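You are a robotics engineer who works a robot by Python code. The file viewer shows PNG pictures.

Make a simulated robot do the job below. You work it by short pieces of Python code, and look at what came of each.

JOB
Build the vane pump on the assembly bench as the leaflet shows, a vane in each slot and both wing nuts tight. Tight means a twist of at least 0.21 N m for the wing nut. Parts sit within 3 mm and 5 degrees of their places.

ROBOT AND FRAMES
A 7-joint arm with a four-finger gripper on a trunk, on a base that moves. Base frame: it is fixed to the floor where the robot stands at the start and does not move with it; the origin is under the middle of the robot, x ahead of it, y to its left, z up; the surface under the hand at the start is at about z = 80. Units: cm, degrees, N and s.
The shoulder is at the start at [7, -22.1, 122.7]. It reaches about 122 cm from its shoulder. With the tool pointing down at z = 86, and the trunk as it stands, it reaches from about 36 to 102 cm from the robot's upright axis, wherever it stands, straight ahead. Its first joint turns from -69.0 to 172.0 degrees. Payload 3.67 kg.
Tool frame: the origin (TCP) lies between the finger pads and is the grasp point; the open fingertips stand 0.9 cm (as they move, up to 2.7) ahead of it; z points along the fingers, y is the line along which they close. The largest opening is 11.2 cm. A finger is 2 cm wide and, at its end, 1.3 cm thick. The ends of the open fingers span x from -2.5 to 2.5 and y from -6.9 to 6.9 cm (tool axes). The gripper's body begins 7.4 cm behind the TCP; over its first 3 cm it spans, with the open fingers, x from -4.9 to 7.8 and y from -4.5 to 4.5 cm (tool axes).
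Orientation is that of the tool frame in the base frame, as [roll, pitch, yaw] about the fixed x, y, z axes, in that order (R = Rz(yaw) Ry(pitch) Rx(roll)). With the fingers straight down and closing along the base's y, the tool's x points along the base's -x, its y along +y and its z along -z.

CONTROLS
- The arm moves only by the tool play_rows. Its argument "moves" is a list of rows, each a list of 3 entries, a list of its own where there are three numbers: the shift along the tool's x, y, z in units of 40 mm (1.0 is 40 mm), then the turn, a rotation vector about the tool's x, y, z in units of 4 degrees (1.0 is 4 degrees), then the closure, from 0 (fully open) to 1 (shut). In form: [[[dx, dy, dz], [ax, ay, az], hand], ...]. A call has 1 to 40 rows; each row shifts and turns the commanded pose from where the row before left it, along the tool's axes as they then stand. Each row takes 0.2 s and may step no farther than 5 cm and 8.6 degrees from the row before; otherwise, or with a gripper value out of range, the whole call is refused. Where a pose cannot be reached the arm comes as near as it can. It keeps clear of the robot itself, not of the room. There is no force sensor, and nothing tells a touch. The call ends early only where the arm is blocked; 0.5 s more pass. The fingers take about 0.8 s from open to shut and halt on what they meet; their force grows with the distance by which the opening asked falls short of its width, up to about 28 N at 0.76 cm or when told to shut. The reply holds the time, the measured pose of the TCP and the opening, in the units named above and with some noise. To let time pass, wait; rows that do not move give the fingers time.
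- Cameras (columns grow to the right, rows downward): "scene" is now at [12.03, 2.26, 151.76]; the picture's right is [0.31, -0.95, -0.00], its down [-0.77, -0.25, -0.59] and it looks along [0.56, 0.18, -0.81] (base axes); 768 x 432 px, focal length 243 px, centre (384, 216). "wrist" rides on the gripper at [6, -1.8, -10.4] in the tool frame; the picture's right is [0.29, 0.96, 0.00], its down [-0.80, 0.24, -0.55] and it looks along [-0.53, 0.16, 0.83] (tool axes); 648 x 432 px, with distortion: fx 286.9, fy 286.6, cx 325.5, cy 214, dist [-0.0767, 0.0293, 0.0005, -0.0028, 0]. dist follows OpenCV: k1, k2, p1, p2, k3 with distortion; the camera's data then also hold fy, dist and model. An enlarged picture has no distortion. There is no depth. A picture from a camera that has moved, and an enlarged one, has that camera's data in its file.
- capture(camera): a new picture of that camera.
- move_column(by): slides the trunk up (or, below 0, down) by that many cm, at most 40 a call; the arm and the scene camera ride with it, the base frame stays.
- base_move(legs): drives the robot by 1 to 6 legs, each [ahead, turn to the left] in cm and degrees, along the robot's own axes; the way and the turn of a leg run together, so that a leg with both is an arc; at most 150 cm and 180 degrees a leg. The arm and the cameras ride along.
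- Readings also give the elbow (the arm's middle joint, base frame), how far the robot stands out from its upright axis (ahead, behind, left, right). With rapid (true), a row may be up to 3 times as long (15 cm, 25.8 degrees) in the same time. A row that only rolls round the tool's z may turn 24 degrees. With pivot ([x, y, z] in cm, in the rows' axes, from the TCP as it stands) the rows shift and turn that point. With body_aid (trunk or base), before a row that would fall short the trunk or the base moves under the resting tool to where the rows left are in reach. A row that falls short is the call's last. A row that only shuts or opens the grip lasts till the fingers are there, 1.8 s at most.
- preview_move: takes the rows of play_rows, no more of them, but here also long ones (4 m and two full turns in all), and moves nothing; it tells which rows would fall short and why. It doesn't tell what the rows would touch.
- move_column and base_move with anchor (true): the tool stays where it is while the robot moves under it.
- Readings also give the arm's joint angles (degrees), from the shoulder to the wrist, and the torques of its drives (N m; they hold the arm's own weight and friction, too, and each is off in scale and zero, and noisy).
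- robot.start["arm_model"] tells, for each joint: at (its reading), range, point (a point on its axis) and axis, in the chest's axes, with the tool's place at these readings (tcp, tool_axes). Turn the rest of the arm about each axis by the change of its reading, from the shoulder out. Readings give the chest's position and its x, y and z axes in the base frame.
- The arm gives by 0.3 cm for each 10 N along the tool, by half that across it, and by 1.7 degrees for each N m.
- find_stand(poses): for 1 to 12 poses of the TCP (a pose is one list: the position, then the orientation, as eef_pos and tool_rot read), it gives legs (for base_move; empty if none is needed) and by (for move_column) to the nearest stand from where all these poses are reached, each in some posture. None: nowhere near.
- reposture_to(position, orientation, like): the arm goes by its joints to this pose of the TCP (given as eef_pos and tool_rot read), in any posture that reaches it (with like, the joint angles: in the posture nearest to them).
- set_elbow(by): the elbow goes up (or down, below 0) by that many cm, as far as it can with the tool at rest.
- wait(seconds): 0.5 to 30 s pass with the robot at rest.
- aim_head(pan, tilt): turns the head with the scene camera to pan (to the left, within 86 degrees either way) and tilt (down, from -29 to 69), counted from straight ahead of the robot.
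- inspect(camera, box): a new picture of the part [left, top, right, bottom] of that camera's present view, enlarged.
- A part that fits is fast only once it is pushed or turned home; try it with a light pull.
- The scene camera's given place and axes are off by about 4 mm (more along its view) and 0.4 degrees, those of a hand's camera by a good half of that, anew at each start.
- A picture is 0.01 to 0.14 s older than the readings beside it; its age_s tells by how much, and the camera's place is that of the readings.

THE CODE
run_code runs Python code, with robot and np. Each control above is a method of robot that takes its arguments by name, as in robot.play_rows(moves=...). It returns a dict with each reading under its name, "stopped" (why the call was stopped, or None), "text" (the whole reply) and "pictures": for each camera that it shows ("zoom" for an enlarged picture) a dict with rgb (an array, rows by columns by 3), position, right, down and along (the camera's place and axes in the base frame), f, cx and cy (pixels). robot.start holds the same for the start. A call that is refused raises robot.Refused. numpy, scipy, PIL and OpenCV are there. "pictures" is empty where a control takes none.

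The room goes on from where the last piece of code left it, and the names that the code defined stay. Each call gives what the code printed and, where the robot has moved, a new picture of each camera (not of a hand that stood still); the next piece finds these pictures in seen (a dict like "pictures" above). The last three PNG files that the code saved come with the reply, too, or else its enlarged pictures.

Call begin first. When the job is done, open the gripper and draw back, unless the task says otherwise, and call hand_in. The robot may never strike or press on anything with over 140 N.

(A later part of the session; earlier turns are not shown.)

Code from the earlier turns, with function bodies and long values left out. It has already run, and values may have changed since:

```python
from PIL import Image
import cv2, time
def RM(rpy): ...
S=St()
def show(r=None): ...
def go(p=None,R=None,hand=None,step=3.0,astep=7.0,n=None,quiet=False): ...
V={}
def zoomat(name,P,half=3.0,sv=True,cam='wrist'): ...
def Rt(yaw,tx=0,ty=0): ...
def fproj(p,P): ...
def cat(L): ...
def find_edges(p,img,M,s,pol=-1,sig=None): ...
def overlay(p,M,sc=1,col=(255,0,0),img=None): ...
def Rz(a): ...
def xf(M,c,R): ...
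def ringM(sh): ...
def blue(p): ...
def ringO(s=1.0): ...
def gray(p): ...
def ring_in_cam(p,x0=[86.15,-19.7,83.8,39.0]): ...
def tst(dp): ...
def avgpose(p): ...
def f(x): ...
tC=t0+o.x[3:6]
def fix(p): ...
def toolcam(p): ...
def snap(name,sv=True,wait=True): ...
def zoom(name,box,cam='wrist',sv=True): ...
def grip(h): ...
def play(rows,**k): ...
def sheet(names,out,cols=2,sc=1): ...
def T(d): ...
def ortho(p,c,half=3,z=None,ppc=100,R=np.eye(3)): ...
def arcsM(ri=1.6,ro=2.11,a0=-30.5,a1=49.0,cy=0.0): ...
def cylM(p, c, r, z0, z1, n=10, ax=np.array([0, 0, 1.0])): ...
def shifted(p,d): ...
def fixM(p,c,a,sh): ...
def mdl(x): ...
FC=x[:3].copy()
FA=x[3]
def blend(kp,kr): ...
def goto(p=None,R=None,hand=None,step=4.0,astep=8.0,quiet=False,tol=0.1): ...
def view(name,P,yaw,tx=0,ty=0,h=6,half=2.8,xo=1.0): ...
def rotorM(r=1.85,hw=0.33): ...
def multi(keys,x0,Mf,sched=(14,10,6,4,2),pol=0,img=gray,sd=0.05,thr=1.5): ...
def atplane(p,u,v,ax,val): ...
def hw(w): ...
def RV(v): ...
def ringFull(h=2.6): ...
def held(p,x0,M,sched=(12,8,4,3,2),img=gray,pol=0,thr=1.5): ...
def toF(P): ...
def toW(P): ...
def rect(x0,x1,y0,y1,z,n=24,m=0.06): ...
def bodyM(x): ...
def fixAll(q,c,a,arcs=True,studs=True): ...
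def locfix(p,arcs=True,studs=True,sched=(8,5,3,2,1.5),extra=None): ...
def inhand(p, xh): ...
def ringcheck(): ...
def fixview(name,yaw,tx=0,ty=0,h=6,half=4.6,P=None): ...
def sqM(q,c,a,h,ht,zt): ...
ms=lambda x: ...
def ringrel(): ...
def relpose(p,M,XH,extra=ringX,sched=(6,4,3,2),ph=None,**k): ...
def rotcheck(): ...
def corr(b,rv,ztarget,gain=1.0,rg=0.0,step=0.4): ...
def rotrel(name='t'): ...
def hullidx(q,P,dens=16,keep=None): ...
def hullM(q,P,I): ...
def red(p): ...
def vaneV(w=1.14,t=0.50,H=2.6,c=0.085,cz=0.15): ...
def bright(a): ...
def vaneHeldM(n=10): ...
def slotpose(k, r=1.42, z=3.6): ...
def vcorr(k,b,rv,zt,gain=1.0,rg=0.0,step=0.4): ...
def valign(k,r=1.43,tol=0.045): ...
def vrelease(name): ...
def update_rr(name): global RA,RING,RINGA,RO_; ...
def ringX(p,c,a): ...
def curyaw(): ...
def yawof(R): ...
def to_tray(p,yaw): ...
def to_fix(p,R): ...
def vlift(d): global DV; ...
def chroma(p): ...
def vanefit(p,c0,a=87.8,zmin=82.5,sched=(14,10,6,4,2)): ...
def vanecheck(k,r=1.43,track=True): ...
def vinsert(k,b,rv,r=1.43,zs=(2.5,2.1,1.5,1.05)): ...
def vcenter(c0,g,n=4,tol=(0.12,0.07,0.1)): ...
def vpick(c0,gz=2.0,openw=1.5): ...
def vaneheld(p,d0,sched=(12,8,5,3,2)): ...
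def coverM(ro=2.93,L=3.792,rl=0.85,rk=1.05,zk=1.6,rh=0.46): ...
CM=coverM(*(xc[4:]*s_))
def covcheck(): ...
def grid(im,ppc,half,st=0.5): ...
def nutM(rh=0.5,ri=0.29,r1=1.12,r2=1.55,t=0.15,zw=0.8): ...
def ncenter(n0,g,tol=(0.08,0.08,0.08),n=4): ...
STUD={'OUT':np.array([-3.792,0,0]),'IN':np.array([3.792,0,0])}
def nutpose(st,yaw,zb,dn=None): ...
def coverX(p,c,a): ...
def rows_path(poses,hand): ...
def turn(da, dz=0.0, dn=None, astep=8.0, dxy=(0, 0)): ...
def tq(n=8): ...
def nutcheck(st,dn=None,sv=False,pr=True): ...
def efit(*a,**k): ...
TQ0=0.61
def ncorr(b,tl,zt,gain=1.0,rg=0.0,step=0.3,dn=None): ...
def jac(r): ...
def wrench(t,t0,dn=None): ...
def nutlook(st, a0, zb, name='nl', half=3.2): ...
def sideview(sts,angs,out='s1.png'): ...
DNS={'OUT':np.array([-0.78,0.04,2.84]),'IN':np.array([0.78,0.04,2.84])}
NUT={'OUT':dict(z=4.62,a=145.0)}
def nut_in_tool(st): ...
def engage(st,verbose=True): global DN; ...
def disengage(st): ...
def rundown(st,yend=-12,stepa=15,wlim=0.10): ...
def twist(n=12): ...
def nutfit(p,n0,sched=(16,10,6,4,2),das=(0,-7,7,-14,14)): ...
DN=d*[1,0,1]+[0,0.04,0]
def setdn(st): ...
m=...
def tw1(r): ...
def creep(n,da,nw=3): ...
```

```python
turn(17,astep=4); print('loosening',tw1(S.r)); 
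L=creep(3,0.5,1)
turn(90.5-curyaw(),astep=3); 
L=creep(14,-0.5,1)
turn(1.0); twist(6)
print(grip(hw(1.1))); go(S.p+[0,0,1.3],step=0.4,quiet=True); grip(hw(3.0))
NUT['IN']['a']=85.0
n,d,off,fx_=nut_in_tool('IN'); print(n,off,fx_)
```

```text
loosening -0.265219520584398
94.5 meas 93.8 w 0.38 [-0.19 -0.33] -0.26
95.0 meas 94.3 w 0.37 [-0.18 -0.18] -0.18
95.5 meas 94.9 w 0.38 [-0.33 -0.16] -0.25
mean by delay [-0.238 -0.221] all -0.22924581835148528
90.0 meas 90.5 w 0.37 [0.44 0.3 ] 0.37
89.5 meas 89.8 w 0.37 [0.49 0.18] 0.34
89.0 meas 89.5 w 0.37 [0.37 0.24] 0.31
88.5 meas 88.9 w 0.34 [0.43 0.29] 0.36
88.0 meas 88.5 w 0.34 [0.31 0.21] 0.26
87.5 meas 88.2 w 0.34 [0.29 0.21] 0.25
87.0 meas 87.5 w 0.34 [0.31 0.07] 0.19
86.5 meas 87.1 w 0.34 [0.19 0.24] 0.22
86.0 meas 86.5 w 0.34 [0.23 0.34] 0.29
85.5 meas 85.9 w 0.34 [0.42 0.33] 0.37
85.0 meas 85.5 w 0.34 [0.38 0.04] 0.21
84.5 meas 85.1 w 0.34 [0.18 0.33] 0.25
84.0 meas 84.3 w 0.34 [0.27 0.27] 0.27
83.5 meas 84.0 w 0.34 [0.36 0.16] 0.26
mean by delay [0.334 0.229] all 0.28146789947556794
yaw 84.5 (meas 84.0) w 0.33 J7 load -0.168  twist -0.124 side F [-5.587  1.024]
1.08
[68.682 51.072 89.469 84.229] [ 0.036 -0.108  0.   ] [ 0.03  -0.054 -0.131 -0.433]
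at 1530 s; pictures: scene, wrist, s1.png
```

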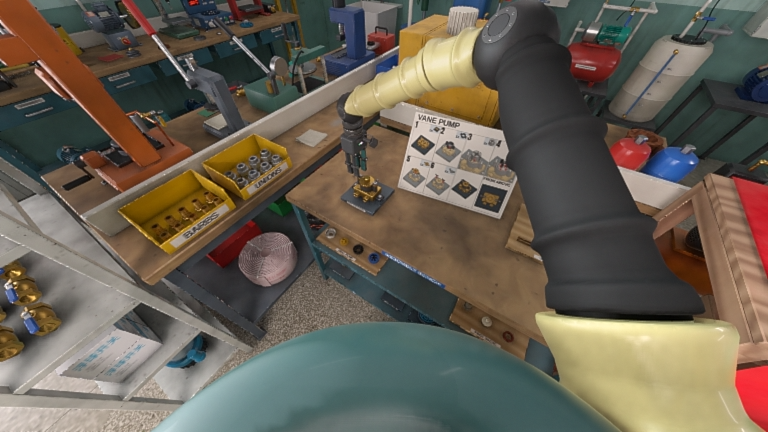

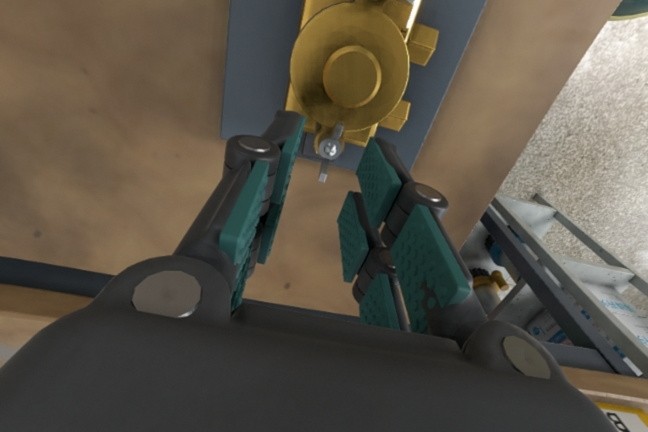

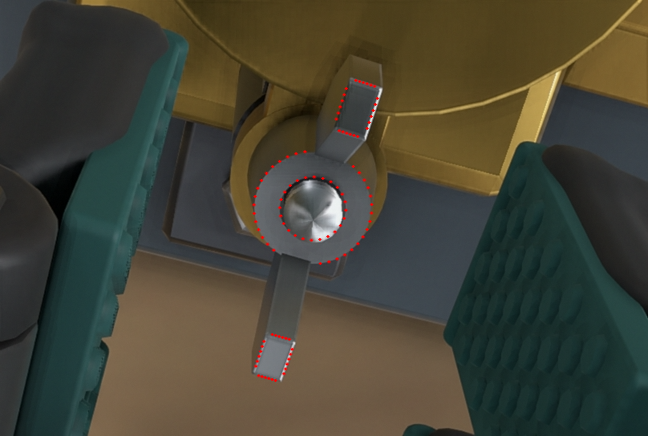

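```python
DNS['OUT'][2]=2.64+0.33; DN=DNS['OUT']; NUT['OUT']=dict(z=4.28,a=161.4)
go(S.p+[0,0,1.0],quiet=True)
tp,R=nutpose('OUT',110,5.6); goto(tp,R,hand=hw(1.7),step=1.5)
engage('OUT'); print(NUT)
print(grip(1.0)); twist(6)
turn(-3); L=creep(10,-0.5,1)
turn(-30,astep=5); L=creep(10,-0.5,1)
turn(90.5-curyaw(),astep=5); L=creep(14,-0.5,1)
```

```text
t 1533.0 pos [68.57, 42.76, 94.42] rot [180.0, 0.0, -70.3] yaw 109.7 w 1.7 J [115.9, 9.6, 43.3, 86.1, -54.9, -55.0, -25.5] tq [54.59, 3.49, 12.21, -9.14, -0.26, -0.4, 0.5] stop None
  above: err [-0.015  0.116  0.058] da -0.1 off [ 0.082 -0.1  ] fix [ 0.076 -0.062 -0.022 -0.227]
  down: err [ 0.008 -0.025  0.048] da -0.2 off [ 0.062 -0.161]
{'OUT': {'z': 4.28, 'a': np.float64(161.16210543104708)}, 'IN': {'z': 4.28, 'a': 85.0}}
0.32
yaw 161.4 (meas 161.4) w 0.32 J7 load 0.073  twist 0.082 side F [0.625 0.93 ]
157.9 meas 158.5 w 0.35 [0.26 0.32] 0.29
157.4 meas 158.0 w 0.33 [0.18 0.12] 0.15
156.9 meas 157.1 w 0.36 [0.24 0.12] 0.18
156.4 meas 156.8 w 0.35 [0.26 0.15] 0.20
155.9 meas 156.4 w 0.32 [0.11 0.25] 0.18
155.4 meas 155.7 w 0.34 [0.19 0.09] 0.14
154.9 meas 155.2 w 0.32 [0.13 0.24] 0.18
154.4 meas 154.9 w 0.36 [0.22 0.19] 0.20
153.9 meas 154.3 w 0.37 [0.28 0.34] 0.31
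153.4 meas 154.0 w 0.35 [0.18 0.21] 0.20
mean by delay [0.204 0.203] all 0.20354869668196596
122.9 meas 123.5 w 0.38 [0.49 0.2 ] 0.35
122.4 meas 122.6 w 0.38 [0.33 0.27] 0.30
121.9 meas 122.4 w 0.33 [ 0.19 -0.06] 0.07
121.4 meas 122.0 w 0.34 [0.42 0.13] 0.27
120.9 meas 121.3 w 0.34 [-0.08  0.17] 0.05
120.4 meas 121.0 w 0.32 [0.1  0.21] 0.15
119.9 meas 120.4 w 0.37 [0.52 0.29] 0.41
119.4 meas 120.2 w 0.31 [0.07 0.25] 0.16
118.9 meas 119.3 w 0.36 [0.13 0.26] 0.20
118.4 meas 119.0 w 0.33 [0.18 0.19] 0.19
mean by delay [0.235 0.192] all 0.21335453919739905
90.0 meas 91.0 w 0.35 [0.38 0.34] 0.36
89.5 meas 90.4 w 0.35 [0.39 0.18] 0.28
89.0 meas 89.7 w 0.35 [0.35 0.34] 0.34
88.5 meas 89.0 w 0.35 [0.14 0.3 ] 0.22
88.0 meas 88.5 w 0.35 [0.19 0.2 ] 0.19
87.5 meas 87.8 w 0.35 [0.31 0.38] 0.34
87.0 meas 87.5 w 0.35 [0.15 0.33] 0.24
86.5 meas 87.2 w 0.37 [0.24 0.23] 0.23
86.0 meas 86.6 w 0.37 [0.45 0.23] 0.34
85.5 meas 86.1 w 0.37 [0.23 0.19] 0.21
85.0 meas 85.7 w 0.34 [0.39 0.35] 0.37
84.5 meas 85.0 w 0.34 [0.46 0.04] 0.25
84.0 meas 84.5 w 0.34 [0.26 0.33] 0.30
83.5 meas 84.2 w 0.34 [0.28 0.21] 0.25
mean by delay [0.301 0.26 ] all 0.2803678911546049
at 1575 s; pictures: scene, wrist, s1.png
```

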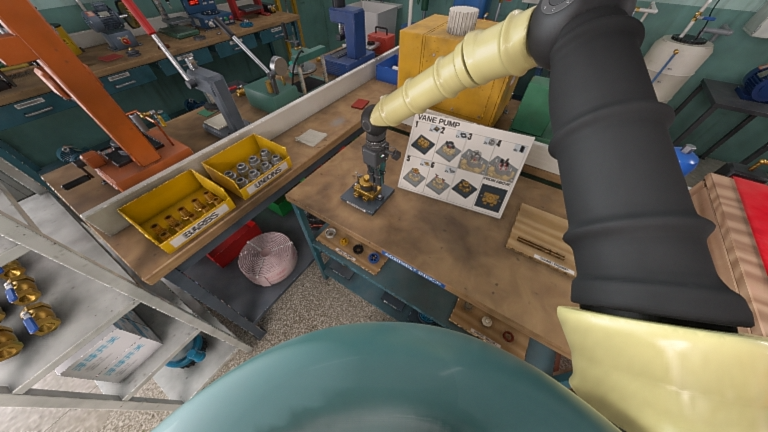

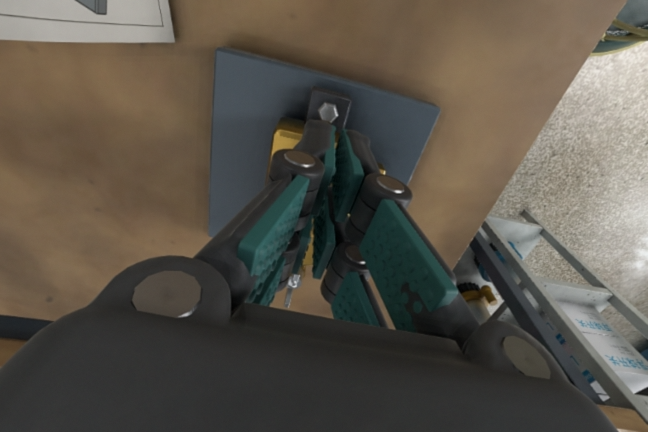

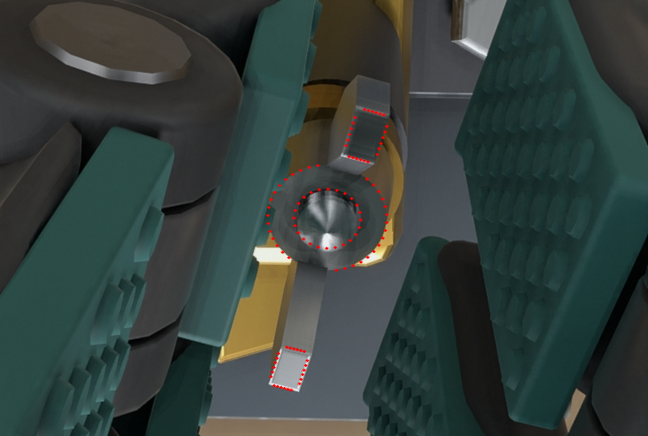

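```python
turn(0.4); print(grip(hw(1.1))); go(S.p+[0,0,1.4],step=0.4,quiet=True); go(S.p+[0,0,2],quiet=True); grip(0)
goto((66,46,97),30,quiet=True)
R=Rt(0,0,20); cam=toW([0,0,3.4])+[0,0,20]
goto(cam-R@tC,R); snap('tf',False); p=zoomat('fin',toW([0,0,3.8]),5.2,sv=False)
x,im=locfix(p,arcs=False,studs=False)
y=efit([*(x[:3]+[0,0,3.4]),FA],lambda y:[(p,xf(CM,y[:3],Rz(y[3])))],[gray(p)],sched=(6,4,3,2),pol=0); print('fixture',x-[*FC,FA],'cover',Rz(FA).T@(y[:3]-x[:3]),y[3]-x[3])
for st in ('OUT','IN'):
    pz=shifted(zoomat('f'+st,toW(STUD[st]+[0,0,4.28]),2.2,sv=False),FC-x[:3])
    n,im=nutfit(pz,np.array([*toW(STUD[st]+[0,0,4.28]),85.])); print(st,toF(n[:3]),'wing angle vs stud line %.1f'%(n[3]-FA))
Image.fromarray(cv2.resize(np.asarray(p['rgb']).astype(np.uint8)[::-1,::-1],None,fx=1.4,fy=1.4,interpolation=cv2.INTER_CUBIC)).save('s2.png')
sideview(['OUT','IN'],[84.5,84.3])
Image.fromarray(cv2.resize(bright(V['sv']['rgb'])[::-1,::-1],None,fx=1.4,fy=1.4,interpolation=cv2.INTER_CUBIC)).save('s3.png')
```

```text
1.08
t 1582.4 pos [70.7, 49.15, 96.9] rot [179.9, -20.1, -179.7] yaw 0.3 w 11.18 J [112.3, 0.0, 34.4, 62.8, -17.6, -69.4, 56.9] tq [58.46, 5.47, 8.13, -11.07, 0.39, -0.45, 0.58] stop None
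fixture [ 0.046 -0.044  0.236 -0.244] cover [0.097 0.015 3.071] -0.4829932259962533
OUT [-3.664  0.026  4.28 ] wing angle vs stud line -2.6
IN [ 3.797 -0.004  4.28 ] wing angle vs stud line -2.9
fix [ 0.031 -0.099  0.046 -0.354]
OUT hub top 4.273 angle 83.7 4.309276465023762
IN hub top 4.290 angle 84.6 3.3456944531860917
at 1587 s; pictures: scene, wrist, s2.png, s1.png, s3.png
```

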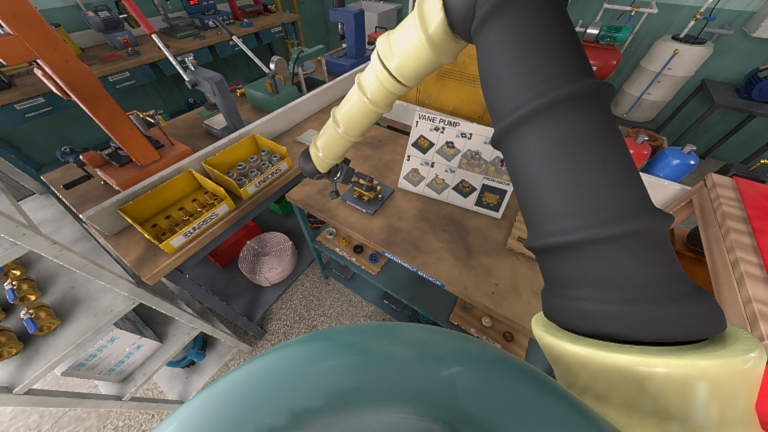

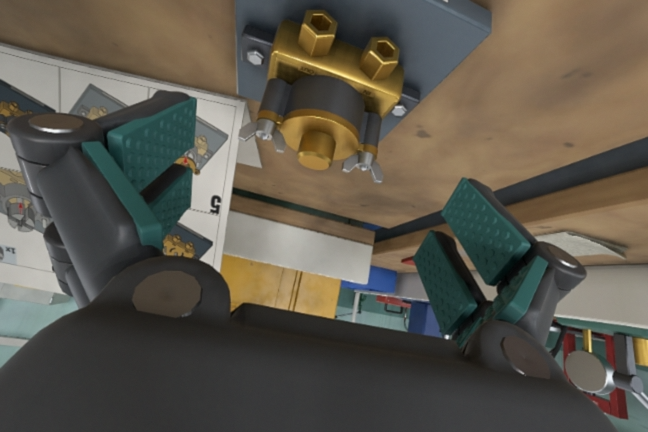

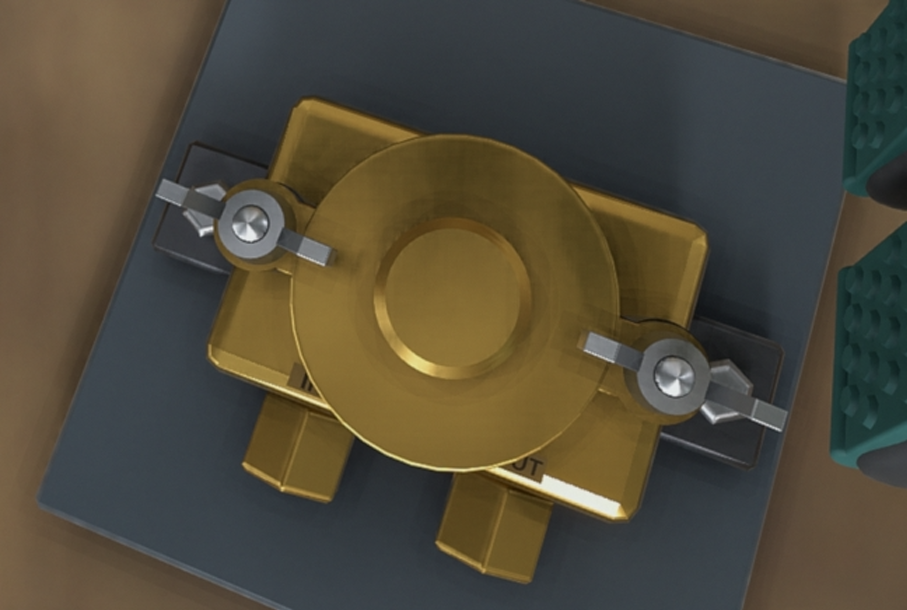

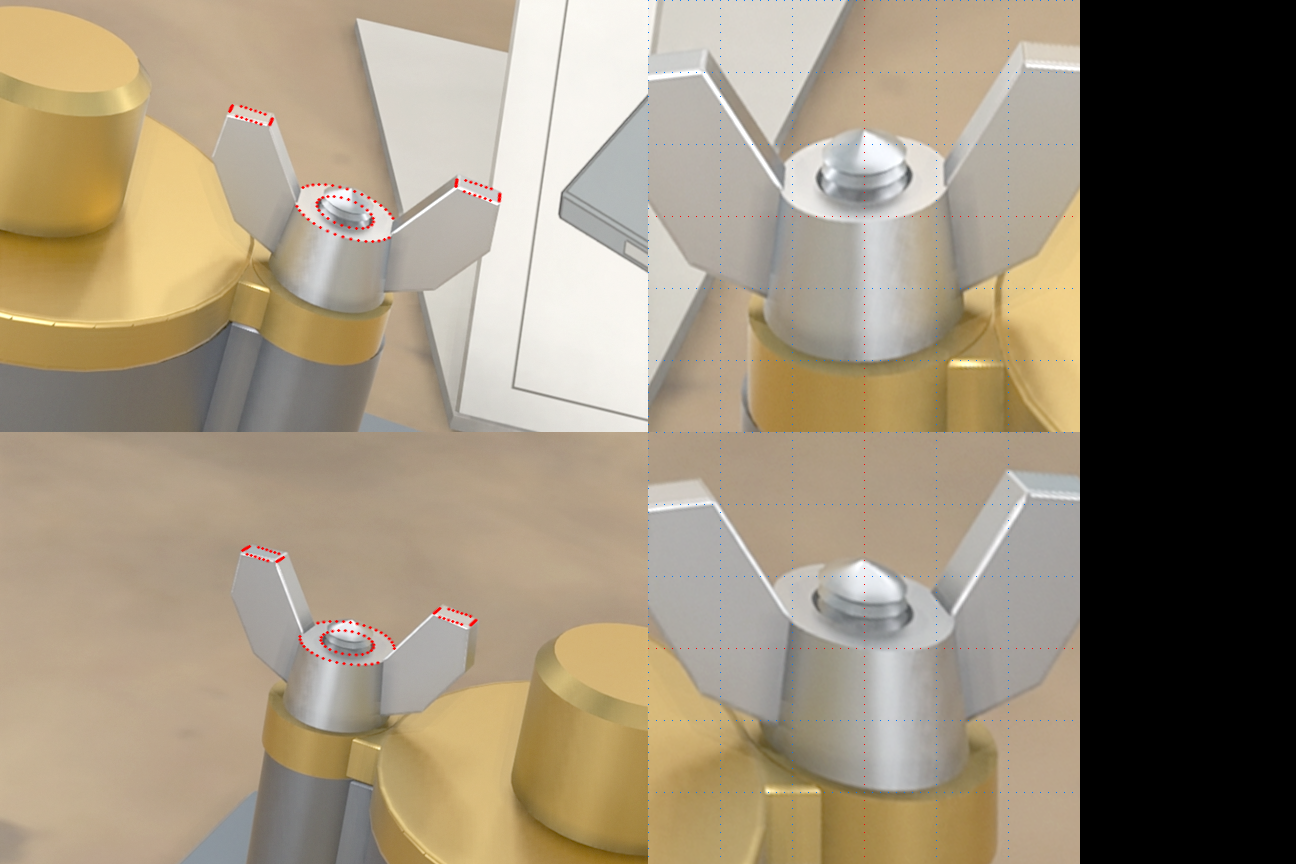

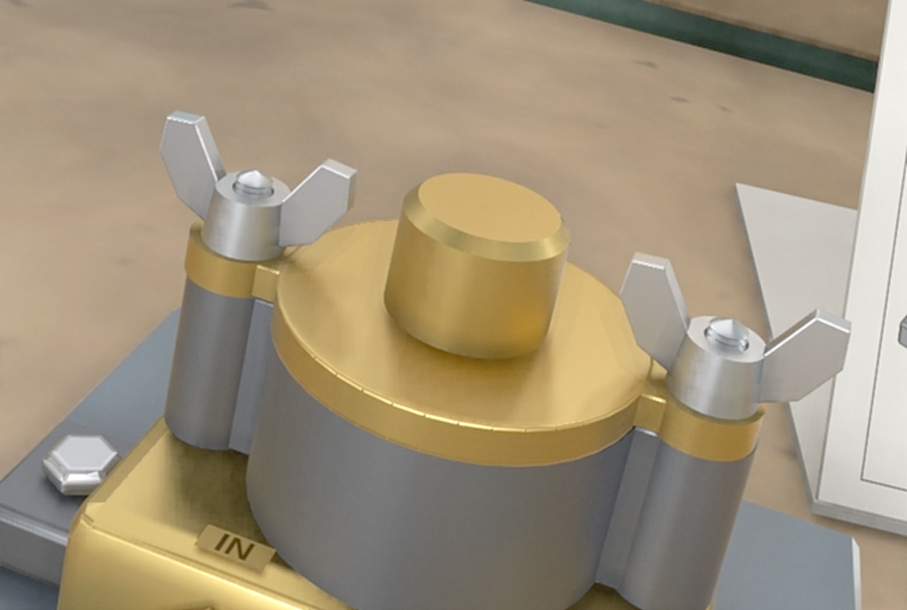

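```python
goto((58,42,102),0); goto((56,15,110),0,hand=0)
S.r=robot.wait(seconds=2); show()
zoomat('end1',toW([0,0,3]),6,cam='scene')
zoomat('end2',(80,-12,82),22,cam='scene')
```

```text
t 1588.7 pos [57.96, 41.92, 102.08] rot [-180.0, 0.1, -180.0] yaw 0.0 w 11.18 J [117.9, 14.7, 56.5, 99.1, -64.5, -62.9, 100.1] tq [49.71, 3.21, 16.37, -7.29, -0.21, -0.26, 0.54] stop None
t 1591.2 pos [55.91, 14.95, 110.02] rot [-180.0, 0.0, -180.0] yaw 0.0 w 11.18 J [135.3, 43.4, 50.2, 128.3, -67.3, -67.7, 99.1] tq [33.49, -9.78, 14.46, -7.68, -0.22, -0.15, 0.47] stop None
t 1593.2 pos [55.91, 14.93, 110.03] rot [-180.0, 0.0, -180.0] yaw 0.0 w 11.18 J [135.3, 43.4, 50.2, 128.2, -67.3, -67.7, 99.1] tq [34.28, -10.39, 14.32, -7.05, -0.23, -0.31, 0.71] stop None
at 1593 s; pictures: scene, wrist, end1.png, end2.png
```

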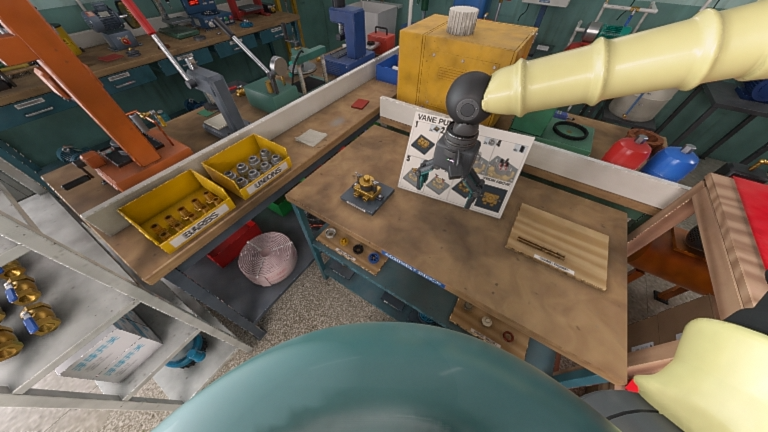

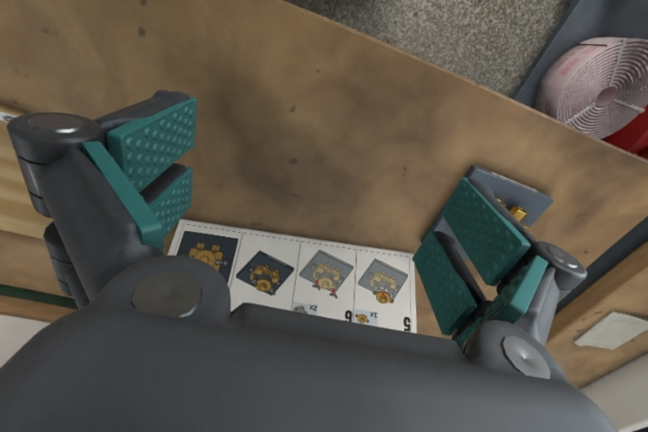

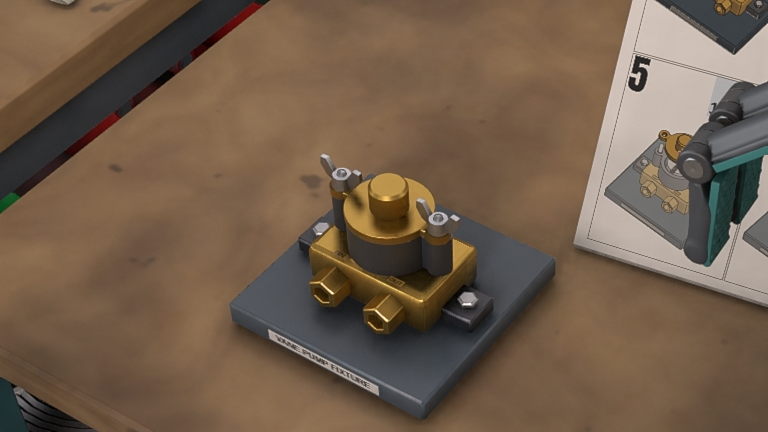

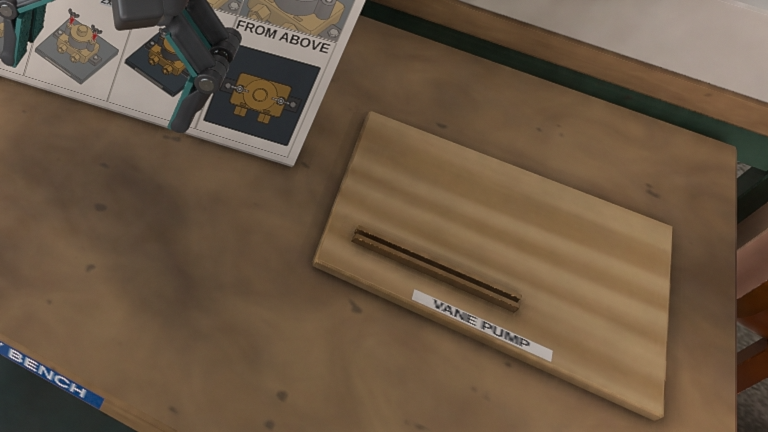

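Request:
hand_in()

```text
Handed in.
```

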